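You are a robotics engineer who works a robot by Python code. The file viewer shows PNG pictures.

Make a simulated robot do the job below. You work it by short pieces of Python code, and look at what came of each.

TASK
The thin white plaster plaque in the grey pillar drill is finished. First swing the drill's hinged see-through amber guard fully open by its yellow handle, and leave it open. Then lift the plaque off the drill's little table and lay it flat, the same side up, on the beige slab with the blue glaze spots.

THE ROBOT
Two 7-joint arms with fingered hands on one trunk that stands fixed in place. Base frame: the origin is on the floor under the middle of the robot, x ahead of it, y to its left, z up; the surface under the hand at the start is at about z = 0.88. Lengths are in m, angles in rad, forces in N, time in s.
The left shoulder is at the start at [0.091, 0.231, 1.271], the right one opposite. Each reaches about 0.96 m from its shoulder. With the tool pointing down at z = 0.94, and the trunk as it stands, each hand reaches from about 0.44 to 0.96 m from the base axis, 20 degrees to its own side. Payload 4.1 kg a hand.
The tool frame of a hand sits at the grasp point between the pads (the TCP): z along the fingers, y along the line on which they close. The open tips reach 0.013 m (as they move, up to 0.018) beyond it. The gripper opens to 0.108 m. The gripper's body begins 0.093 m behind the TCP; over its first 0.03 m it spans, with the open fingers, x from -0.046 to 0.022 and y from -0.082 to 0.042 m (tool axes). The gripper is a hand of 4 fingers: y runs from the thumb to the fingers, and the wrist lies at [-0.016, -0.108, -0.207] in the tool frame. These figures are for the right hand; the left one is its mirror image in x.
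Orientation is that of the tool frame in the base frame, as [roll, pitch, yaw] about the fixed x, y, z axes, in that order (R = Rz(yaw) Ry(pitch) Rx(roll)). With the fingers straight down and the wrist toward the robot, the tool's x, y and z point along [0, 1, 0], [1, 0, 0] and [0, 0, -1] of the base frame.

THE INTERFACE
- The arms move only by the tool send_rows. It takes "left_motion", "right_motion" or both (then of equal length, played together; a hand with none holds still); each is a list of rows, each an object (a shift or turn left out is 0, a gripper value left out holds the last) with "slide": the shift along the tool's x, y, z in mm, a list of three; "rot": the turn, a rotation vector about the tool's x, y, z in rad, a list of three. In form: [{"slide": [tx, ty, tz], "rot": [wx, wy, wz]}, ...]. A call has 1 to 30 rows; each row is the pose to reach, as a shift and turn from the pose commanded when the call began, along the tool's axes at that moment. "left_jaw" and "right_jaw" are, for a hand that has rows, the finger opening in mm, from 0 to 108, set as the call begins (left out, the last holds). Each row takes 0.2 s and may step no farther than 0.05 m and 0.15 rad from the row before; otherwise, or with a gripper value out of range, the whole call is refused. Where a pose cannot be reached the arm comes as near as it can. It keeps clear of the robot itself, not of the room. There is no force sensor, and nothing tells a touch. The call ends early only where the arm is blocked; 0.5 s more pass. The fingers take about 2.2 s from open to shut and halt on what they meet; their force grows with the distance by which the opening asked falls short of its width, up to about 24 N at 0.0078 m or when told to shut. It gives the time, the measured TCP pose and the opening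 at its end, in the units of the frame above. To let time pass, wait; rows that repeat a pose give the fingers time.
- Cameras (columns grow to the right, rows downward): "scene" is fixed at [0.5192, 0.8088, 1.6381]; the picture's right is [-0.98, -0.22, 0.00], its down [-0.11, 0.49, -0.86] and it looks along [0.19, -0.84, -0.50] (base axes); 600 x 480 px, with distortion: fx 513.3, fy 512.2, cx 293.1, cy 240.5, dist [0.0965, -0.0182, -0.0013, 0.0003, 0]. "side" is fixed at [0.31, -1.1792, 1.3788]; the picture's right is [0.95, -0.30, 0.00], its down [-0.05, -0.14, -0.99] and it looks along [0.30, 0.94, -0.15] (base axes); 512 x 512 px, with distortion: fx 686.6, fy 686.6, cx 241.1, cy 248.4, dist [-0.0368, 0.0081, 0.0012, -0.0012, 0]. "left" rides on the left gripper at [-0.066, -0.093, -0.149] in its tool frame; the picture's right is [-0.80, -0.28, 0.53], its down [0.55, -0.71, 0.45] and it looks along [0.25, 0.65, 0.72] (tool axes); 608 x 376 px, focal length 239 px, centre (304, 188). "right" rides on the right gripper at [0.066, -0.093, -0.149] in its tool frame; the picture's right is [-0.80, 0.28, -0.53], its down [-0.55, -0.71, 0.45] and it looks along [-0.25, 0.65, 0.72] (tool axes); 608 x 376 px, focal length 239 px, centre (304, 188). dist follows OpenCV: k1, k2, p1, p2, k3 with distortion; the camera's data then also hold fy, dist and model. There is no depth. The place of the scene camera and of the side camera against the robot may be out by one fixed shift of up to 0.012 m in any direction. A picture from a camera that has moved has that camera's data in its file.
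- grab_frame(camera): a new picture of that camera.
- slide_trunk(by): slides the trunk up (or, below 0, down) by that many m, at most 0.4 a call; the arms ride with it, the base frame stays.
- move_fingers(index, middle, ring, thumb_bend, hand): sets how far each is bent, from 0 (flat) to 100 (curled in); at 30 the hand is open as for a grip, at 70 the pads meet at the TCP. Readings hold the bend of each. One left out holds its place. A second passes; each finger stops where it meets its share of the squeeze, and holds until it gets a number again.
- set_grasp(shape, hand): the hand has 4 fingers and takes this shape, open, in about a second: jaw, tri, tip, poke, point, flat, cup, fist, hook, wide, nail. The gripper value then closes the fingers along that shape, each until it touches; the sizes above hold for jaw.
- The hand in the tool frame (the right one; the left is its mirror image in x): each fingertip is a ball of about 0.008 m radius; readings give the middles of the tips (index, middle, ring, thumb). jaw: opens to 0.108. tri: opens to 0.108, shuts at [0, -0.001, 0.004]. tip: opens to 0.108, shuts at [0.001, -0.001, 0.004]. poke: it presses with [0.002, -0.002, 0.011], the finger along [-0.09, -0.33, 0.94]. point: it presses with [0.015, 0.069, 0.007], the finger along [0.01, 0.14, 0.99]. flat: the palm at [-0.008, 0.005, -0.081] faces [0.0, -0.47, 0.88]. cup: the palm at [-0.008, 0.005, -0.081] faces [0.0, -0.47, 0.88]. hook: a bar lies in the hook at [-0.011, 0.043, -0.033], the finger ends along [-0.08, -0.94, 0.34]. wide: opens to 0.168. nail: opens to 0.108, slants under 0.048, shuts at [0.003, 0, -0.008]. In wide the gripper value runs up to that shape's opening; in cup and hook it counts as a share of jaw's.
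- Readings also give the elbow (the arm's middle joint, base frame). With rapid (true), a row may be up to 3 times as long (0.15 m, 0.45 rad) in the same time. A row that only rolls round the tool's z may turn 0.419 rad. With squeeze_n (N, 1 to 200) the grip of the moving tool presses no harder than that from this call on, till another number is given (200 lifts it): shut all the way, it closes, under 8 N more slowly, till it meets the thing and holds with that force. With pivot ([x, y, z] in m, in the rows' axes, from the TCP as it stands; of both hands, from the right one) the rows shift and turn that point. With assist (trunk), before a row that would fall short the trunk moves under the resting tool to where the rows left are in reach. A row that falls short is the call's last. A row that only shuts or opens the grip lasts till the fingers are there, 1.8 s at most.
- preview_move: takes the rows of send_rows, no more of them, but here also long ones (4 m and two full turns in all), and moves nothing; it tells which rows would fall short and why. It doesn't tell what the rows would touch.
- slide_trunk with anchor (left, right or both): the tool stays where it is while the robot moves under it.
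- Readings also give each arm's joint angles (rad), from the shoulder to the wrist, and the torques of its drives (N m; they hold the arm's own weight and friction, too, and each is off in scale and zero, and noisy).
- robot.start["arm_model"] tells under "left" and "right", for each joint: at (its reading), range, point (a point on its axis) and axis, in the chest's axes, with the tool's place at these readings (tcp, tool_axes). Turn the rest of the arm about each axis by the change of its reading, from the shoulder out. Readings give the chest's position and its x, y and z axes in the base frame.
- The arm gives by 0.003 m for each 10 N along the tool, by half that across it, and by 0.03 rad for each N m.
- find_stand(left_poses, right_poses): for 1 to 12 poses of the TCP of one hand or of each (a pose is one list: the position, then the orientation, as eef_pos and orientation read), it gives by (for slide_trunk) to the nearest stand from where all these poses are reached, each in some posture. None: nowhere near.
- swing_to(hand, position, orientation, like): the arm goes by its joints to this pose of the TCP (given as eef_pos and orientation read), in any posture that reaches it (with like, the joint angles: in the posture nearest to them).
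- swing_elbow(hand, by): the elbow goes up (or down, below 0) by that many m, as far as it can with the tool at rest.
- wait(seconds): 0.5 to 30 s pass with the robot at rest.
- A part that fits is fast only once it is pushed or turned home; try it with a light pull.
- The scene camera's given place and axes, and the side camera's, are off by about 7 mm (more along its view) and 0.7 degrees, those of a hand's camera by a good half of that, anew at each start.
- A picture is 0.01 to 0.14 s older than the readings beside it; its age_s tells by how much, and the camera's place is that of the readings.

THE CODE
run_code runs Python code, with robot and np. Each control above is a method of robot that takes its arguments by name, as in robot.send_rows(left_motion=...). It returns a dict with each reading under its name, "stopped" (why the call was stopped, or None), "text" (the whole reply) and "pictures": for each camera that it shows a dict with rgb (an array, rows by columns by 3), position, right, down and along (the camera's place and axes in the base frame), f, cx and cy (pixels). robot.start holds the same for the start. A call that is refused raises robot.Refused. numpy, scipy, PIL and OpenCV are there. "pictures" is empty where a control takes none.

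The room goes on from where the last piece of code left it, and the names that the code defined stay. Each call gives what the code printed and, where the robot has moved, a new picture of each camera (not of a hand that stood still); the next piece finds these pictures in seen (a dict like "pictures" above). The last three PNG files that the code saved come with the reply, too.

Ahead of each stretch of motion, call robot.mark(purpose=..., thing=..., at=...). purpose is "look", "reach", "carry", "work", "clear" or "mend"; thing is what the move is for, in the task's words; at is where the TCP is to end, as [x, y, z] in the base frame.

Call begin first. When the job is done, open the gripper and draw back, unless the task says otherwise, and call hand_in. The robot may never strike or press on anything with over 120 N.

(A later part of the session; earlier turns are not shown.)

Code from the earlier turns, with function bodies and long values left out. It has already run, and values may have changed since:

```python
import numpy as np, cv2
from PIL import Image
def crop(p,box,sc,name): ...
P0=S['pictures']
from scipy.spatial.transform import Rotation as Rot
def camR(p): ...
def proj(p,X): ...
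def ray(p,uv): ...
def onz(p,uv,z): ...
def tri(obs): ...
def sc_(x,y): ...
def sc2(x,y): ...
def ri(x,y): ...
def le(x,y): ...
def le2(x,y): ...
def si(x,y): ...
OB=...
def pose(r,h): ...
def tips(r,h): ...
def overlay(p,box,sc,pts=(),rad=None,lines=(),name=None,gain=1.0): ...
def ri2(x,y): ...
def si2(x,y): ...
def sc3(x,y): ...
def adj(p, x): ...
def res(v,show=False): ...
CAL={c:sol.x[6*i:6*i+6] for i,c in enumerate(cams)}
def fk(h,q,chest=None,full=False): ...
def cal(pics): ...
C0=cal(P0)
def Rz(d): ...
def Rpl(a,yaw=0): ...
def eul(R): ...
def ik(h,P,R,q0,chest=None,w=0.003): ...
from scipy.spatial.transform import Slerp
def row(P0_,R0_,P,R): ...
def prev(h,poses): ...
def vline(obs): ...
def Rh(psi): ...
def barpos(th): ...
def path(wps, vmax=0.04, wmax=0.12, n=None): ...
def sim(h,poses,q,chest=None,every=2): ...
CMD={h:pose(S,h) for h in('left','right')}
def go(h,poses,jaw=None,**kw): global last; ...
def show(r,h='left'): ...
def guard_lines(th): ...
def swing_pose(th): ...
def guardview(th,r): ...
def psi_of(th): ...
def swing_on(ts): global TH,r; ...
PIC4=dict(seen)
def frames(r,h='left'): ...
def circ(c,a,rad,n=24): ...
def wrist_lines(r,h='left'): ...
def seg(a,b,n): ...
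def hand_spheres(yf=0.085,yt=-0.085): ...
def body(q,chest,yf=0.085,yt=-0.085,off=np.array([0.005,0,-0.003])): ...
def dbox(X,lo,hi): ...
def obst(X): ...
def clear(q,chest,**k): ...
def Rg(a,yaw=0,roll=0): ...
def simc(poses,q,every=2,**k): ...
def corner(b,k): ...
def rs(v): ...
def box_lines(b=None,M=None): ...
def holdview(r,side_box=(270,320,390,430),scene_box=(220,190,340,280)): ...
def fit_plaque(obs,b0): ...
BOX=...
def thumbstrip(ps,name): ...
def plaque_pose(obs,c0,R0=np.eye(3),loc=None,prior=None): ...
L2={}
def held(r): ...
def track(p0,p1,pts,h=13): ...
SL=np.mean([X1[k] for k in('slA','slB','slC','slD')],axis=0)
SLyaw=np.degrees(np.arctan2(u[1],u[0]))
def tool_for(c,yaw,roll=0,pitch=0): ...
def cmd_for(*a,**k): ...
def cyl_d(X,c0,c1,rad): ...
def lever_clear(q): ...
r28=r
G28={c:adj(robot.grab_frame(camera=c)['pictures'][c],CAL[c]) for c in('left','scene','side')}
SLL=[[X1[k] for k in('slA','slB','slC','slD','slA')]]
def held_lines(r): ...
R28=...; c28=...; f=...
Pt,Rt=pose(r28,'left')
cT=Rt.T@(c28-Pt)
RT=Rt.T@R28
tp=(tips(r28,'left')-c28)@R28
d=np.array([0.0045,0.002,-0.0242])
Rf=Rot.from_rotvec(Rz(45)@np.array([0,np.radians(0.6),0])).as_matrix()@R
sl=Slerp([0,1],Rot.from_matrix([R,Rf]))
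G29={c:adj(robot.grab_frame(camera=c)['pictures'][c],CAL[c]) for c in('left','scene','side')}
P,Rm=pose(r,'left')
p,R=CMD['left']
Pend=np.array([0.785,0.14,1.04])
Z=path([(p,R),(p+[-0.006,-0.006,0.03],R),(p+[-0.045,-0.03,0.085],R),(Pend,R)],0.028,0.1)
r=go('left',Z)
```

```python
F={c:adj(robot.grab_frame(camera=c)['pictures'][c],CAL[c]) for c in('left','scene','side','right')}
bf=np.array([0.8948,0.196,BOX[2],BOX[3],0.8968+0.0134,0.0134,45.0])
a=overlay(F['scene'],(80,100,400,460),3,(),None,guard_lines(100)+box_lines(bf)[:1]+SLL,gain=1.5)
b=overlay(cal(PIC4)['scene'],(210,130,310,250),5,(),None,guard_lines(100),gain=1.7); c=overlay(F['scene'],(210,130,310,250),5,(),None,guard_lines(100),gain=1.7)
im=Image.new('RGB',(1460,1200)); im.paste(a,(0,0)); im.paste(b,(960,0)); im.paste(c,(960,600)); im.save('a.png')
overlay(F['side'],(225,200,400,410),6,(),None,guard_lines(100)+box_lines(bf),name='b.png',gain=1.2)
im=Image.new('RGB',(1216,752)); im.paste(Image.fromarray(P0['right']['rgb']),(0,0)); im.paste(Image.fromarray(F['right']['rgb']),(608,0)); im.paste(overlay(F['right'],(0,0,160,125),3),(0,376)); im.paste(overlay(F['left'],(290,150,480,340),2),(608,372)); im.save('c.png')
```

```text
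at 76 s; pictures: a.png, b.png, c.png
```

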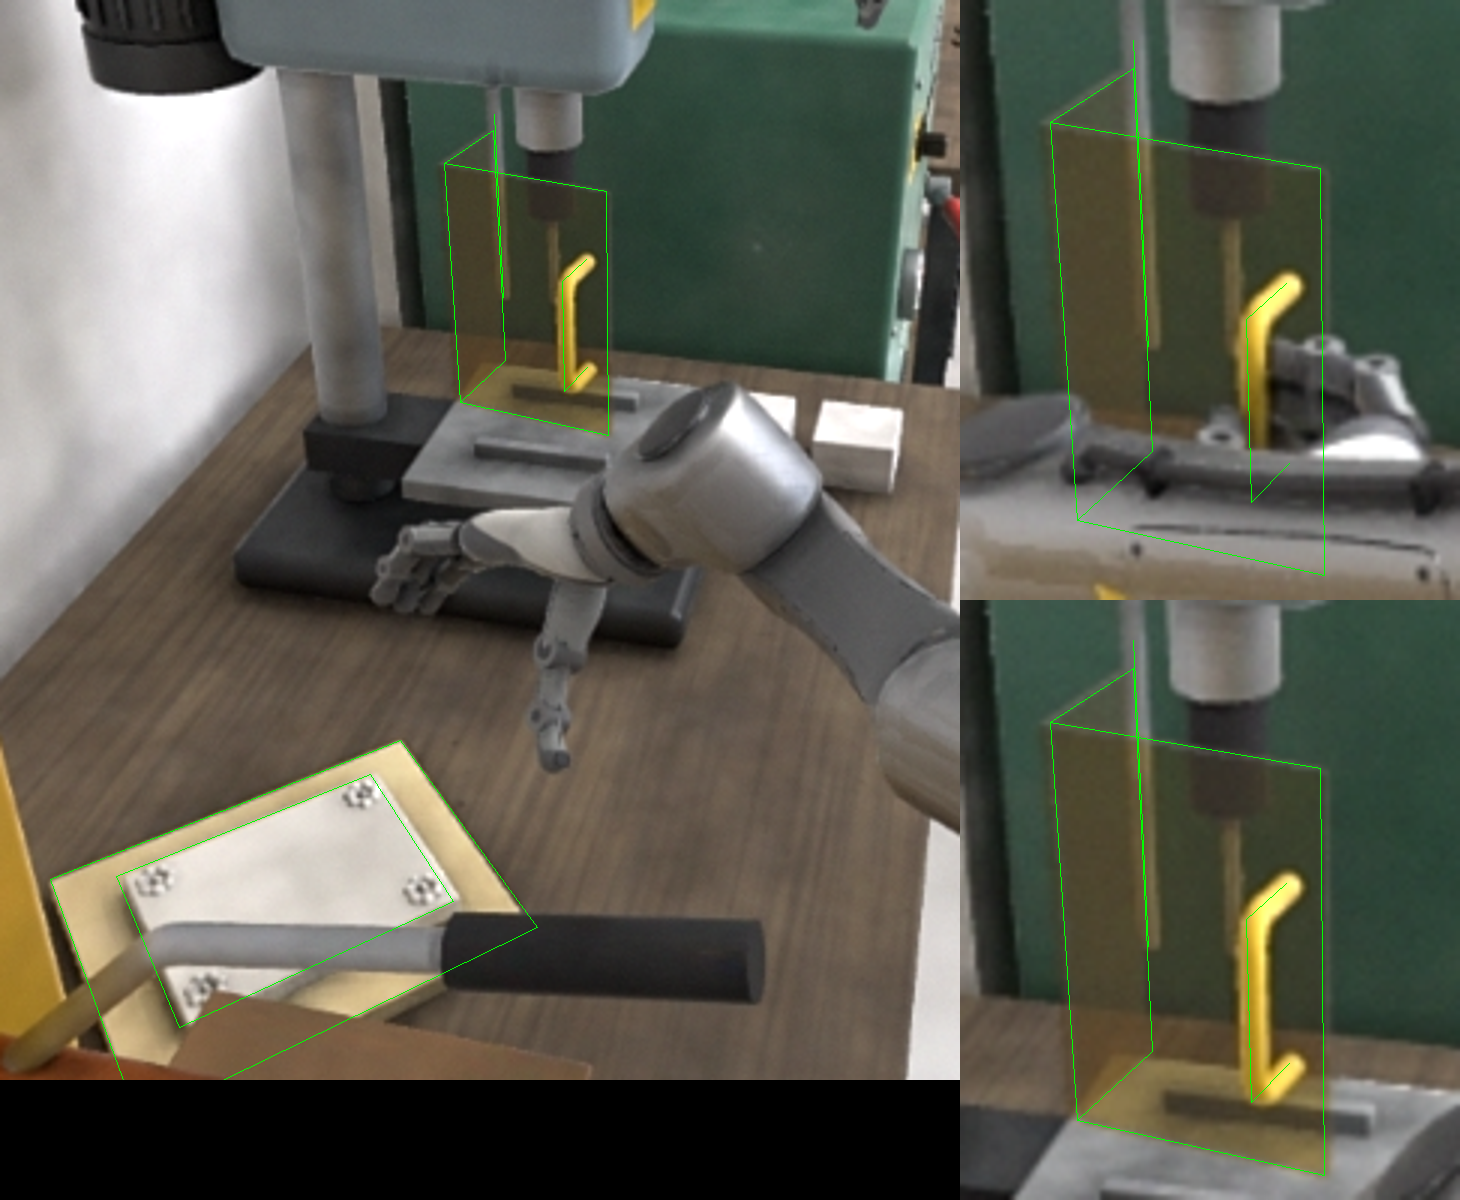

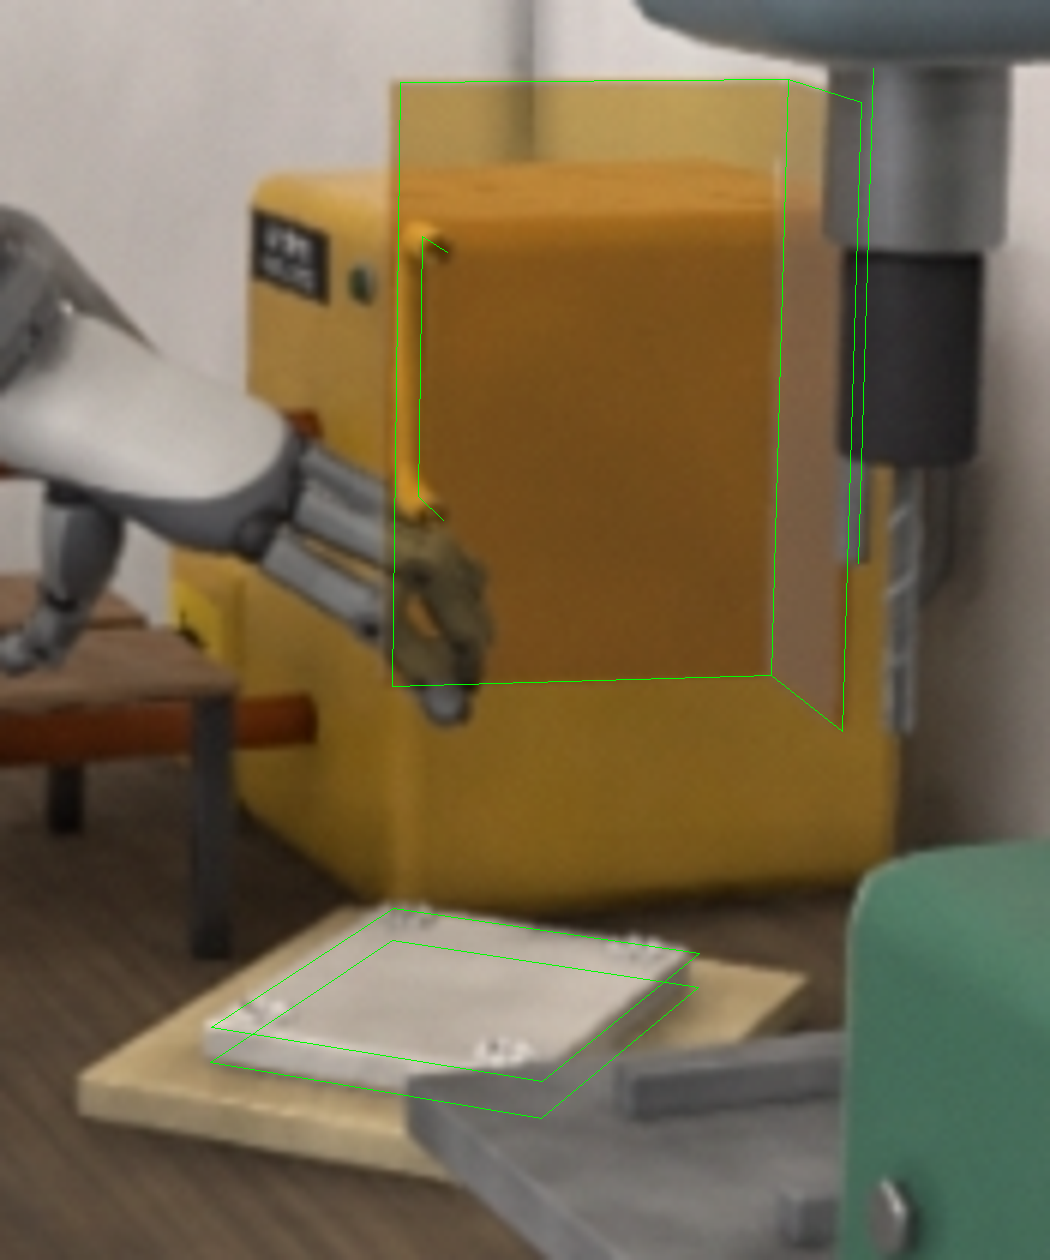

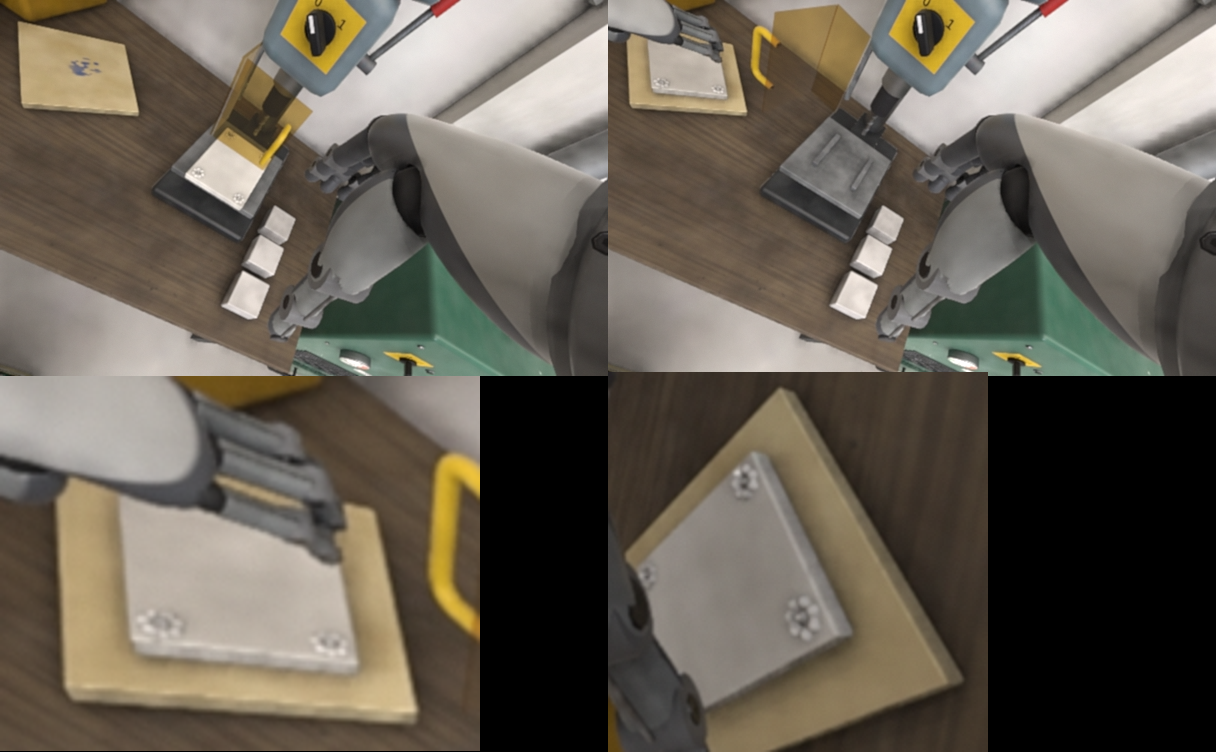

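Request:
hand_in()

```text
Handed in.
```

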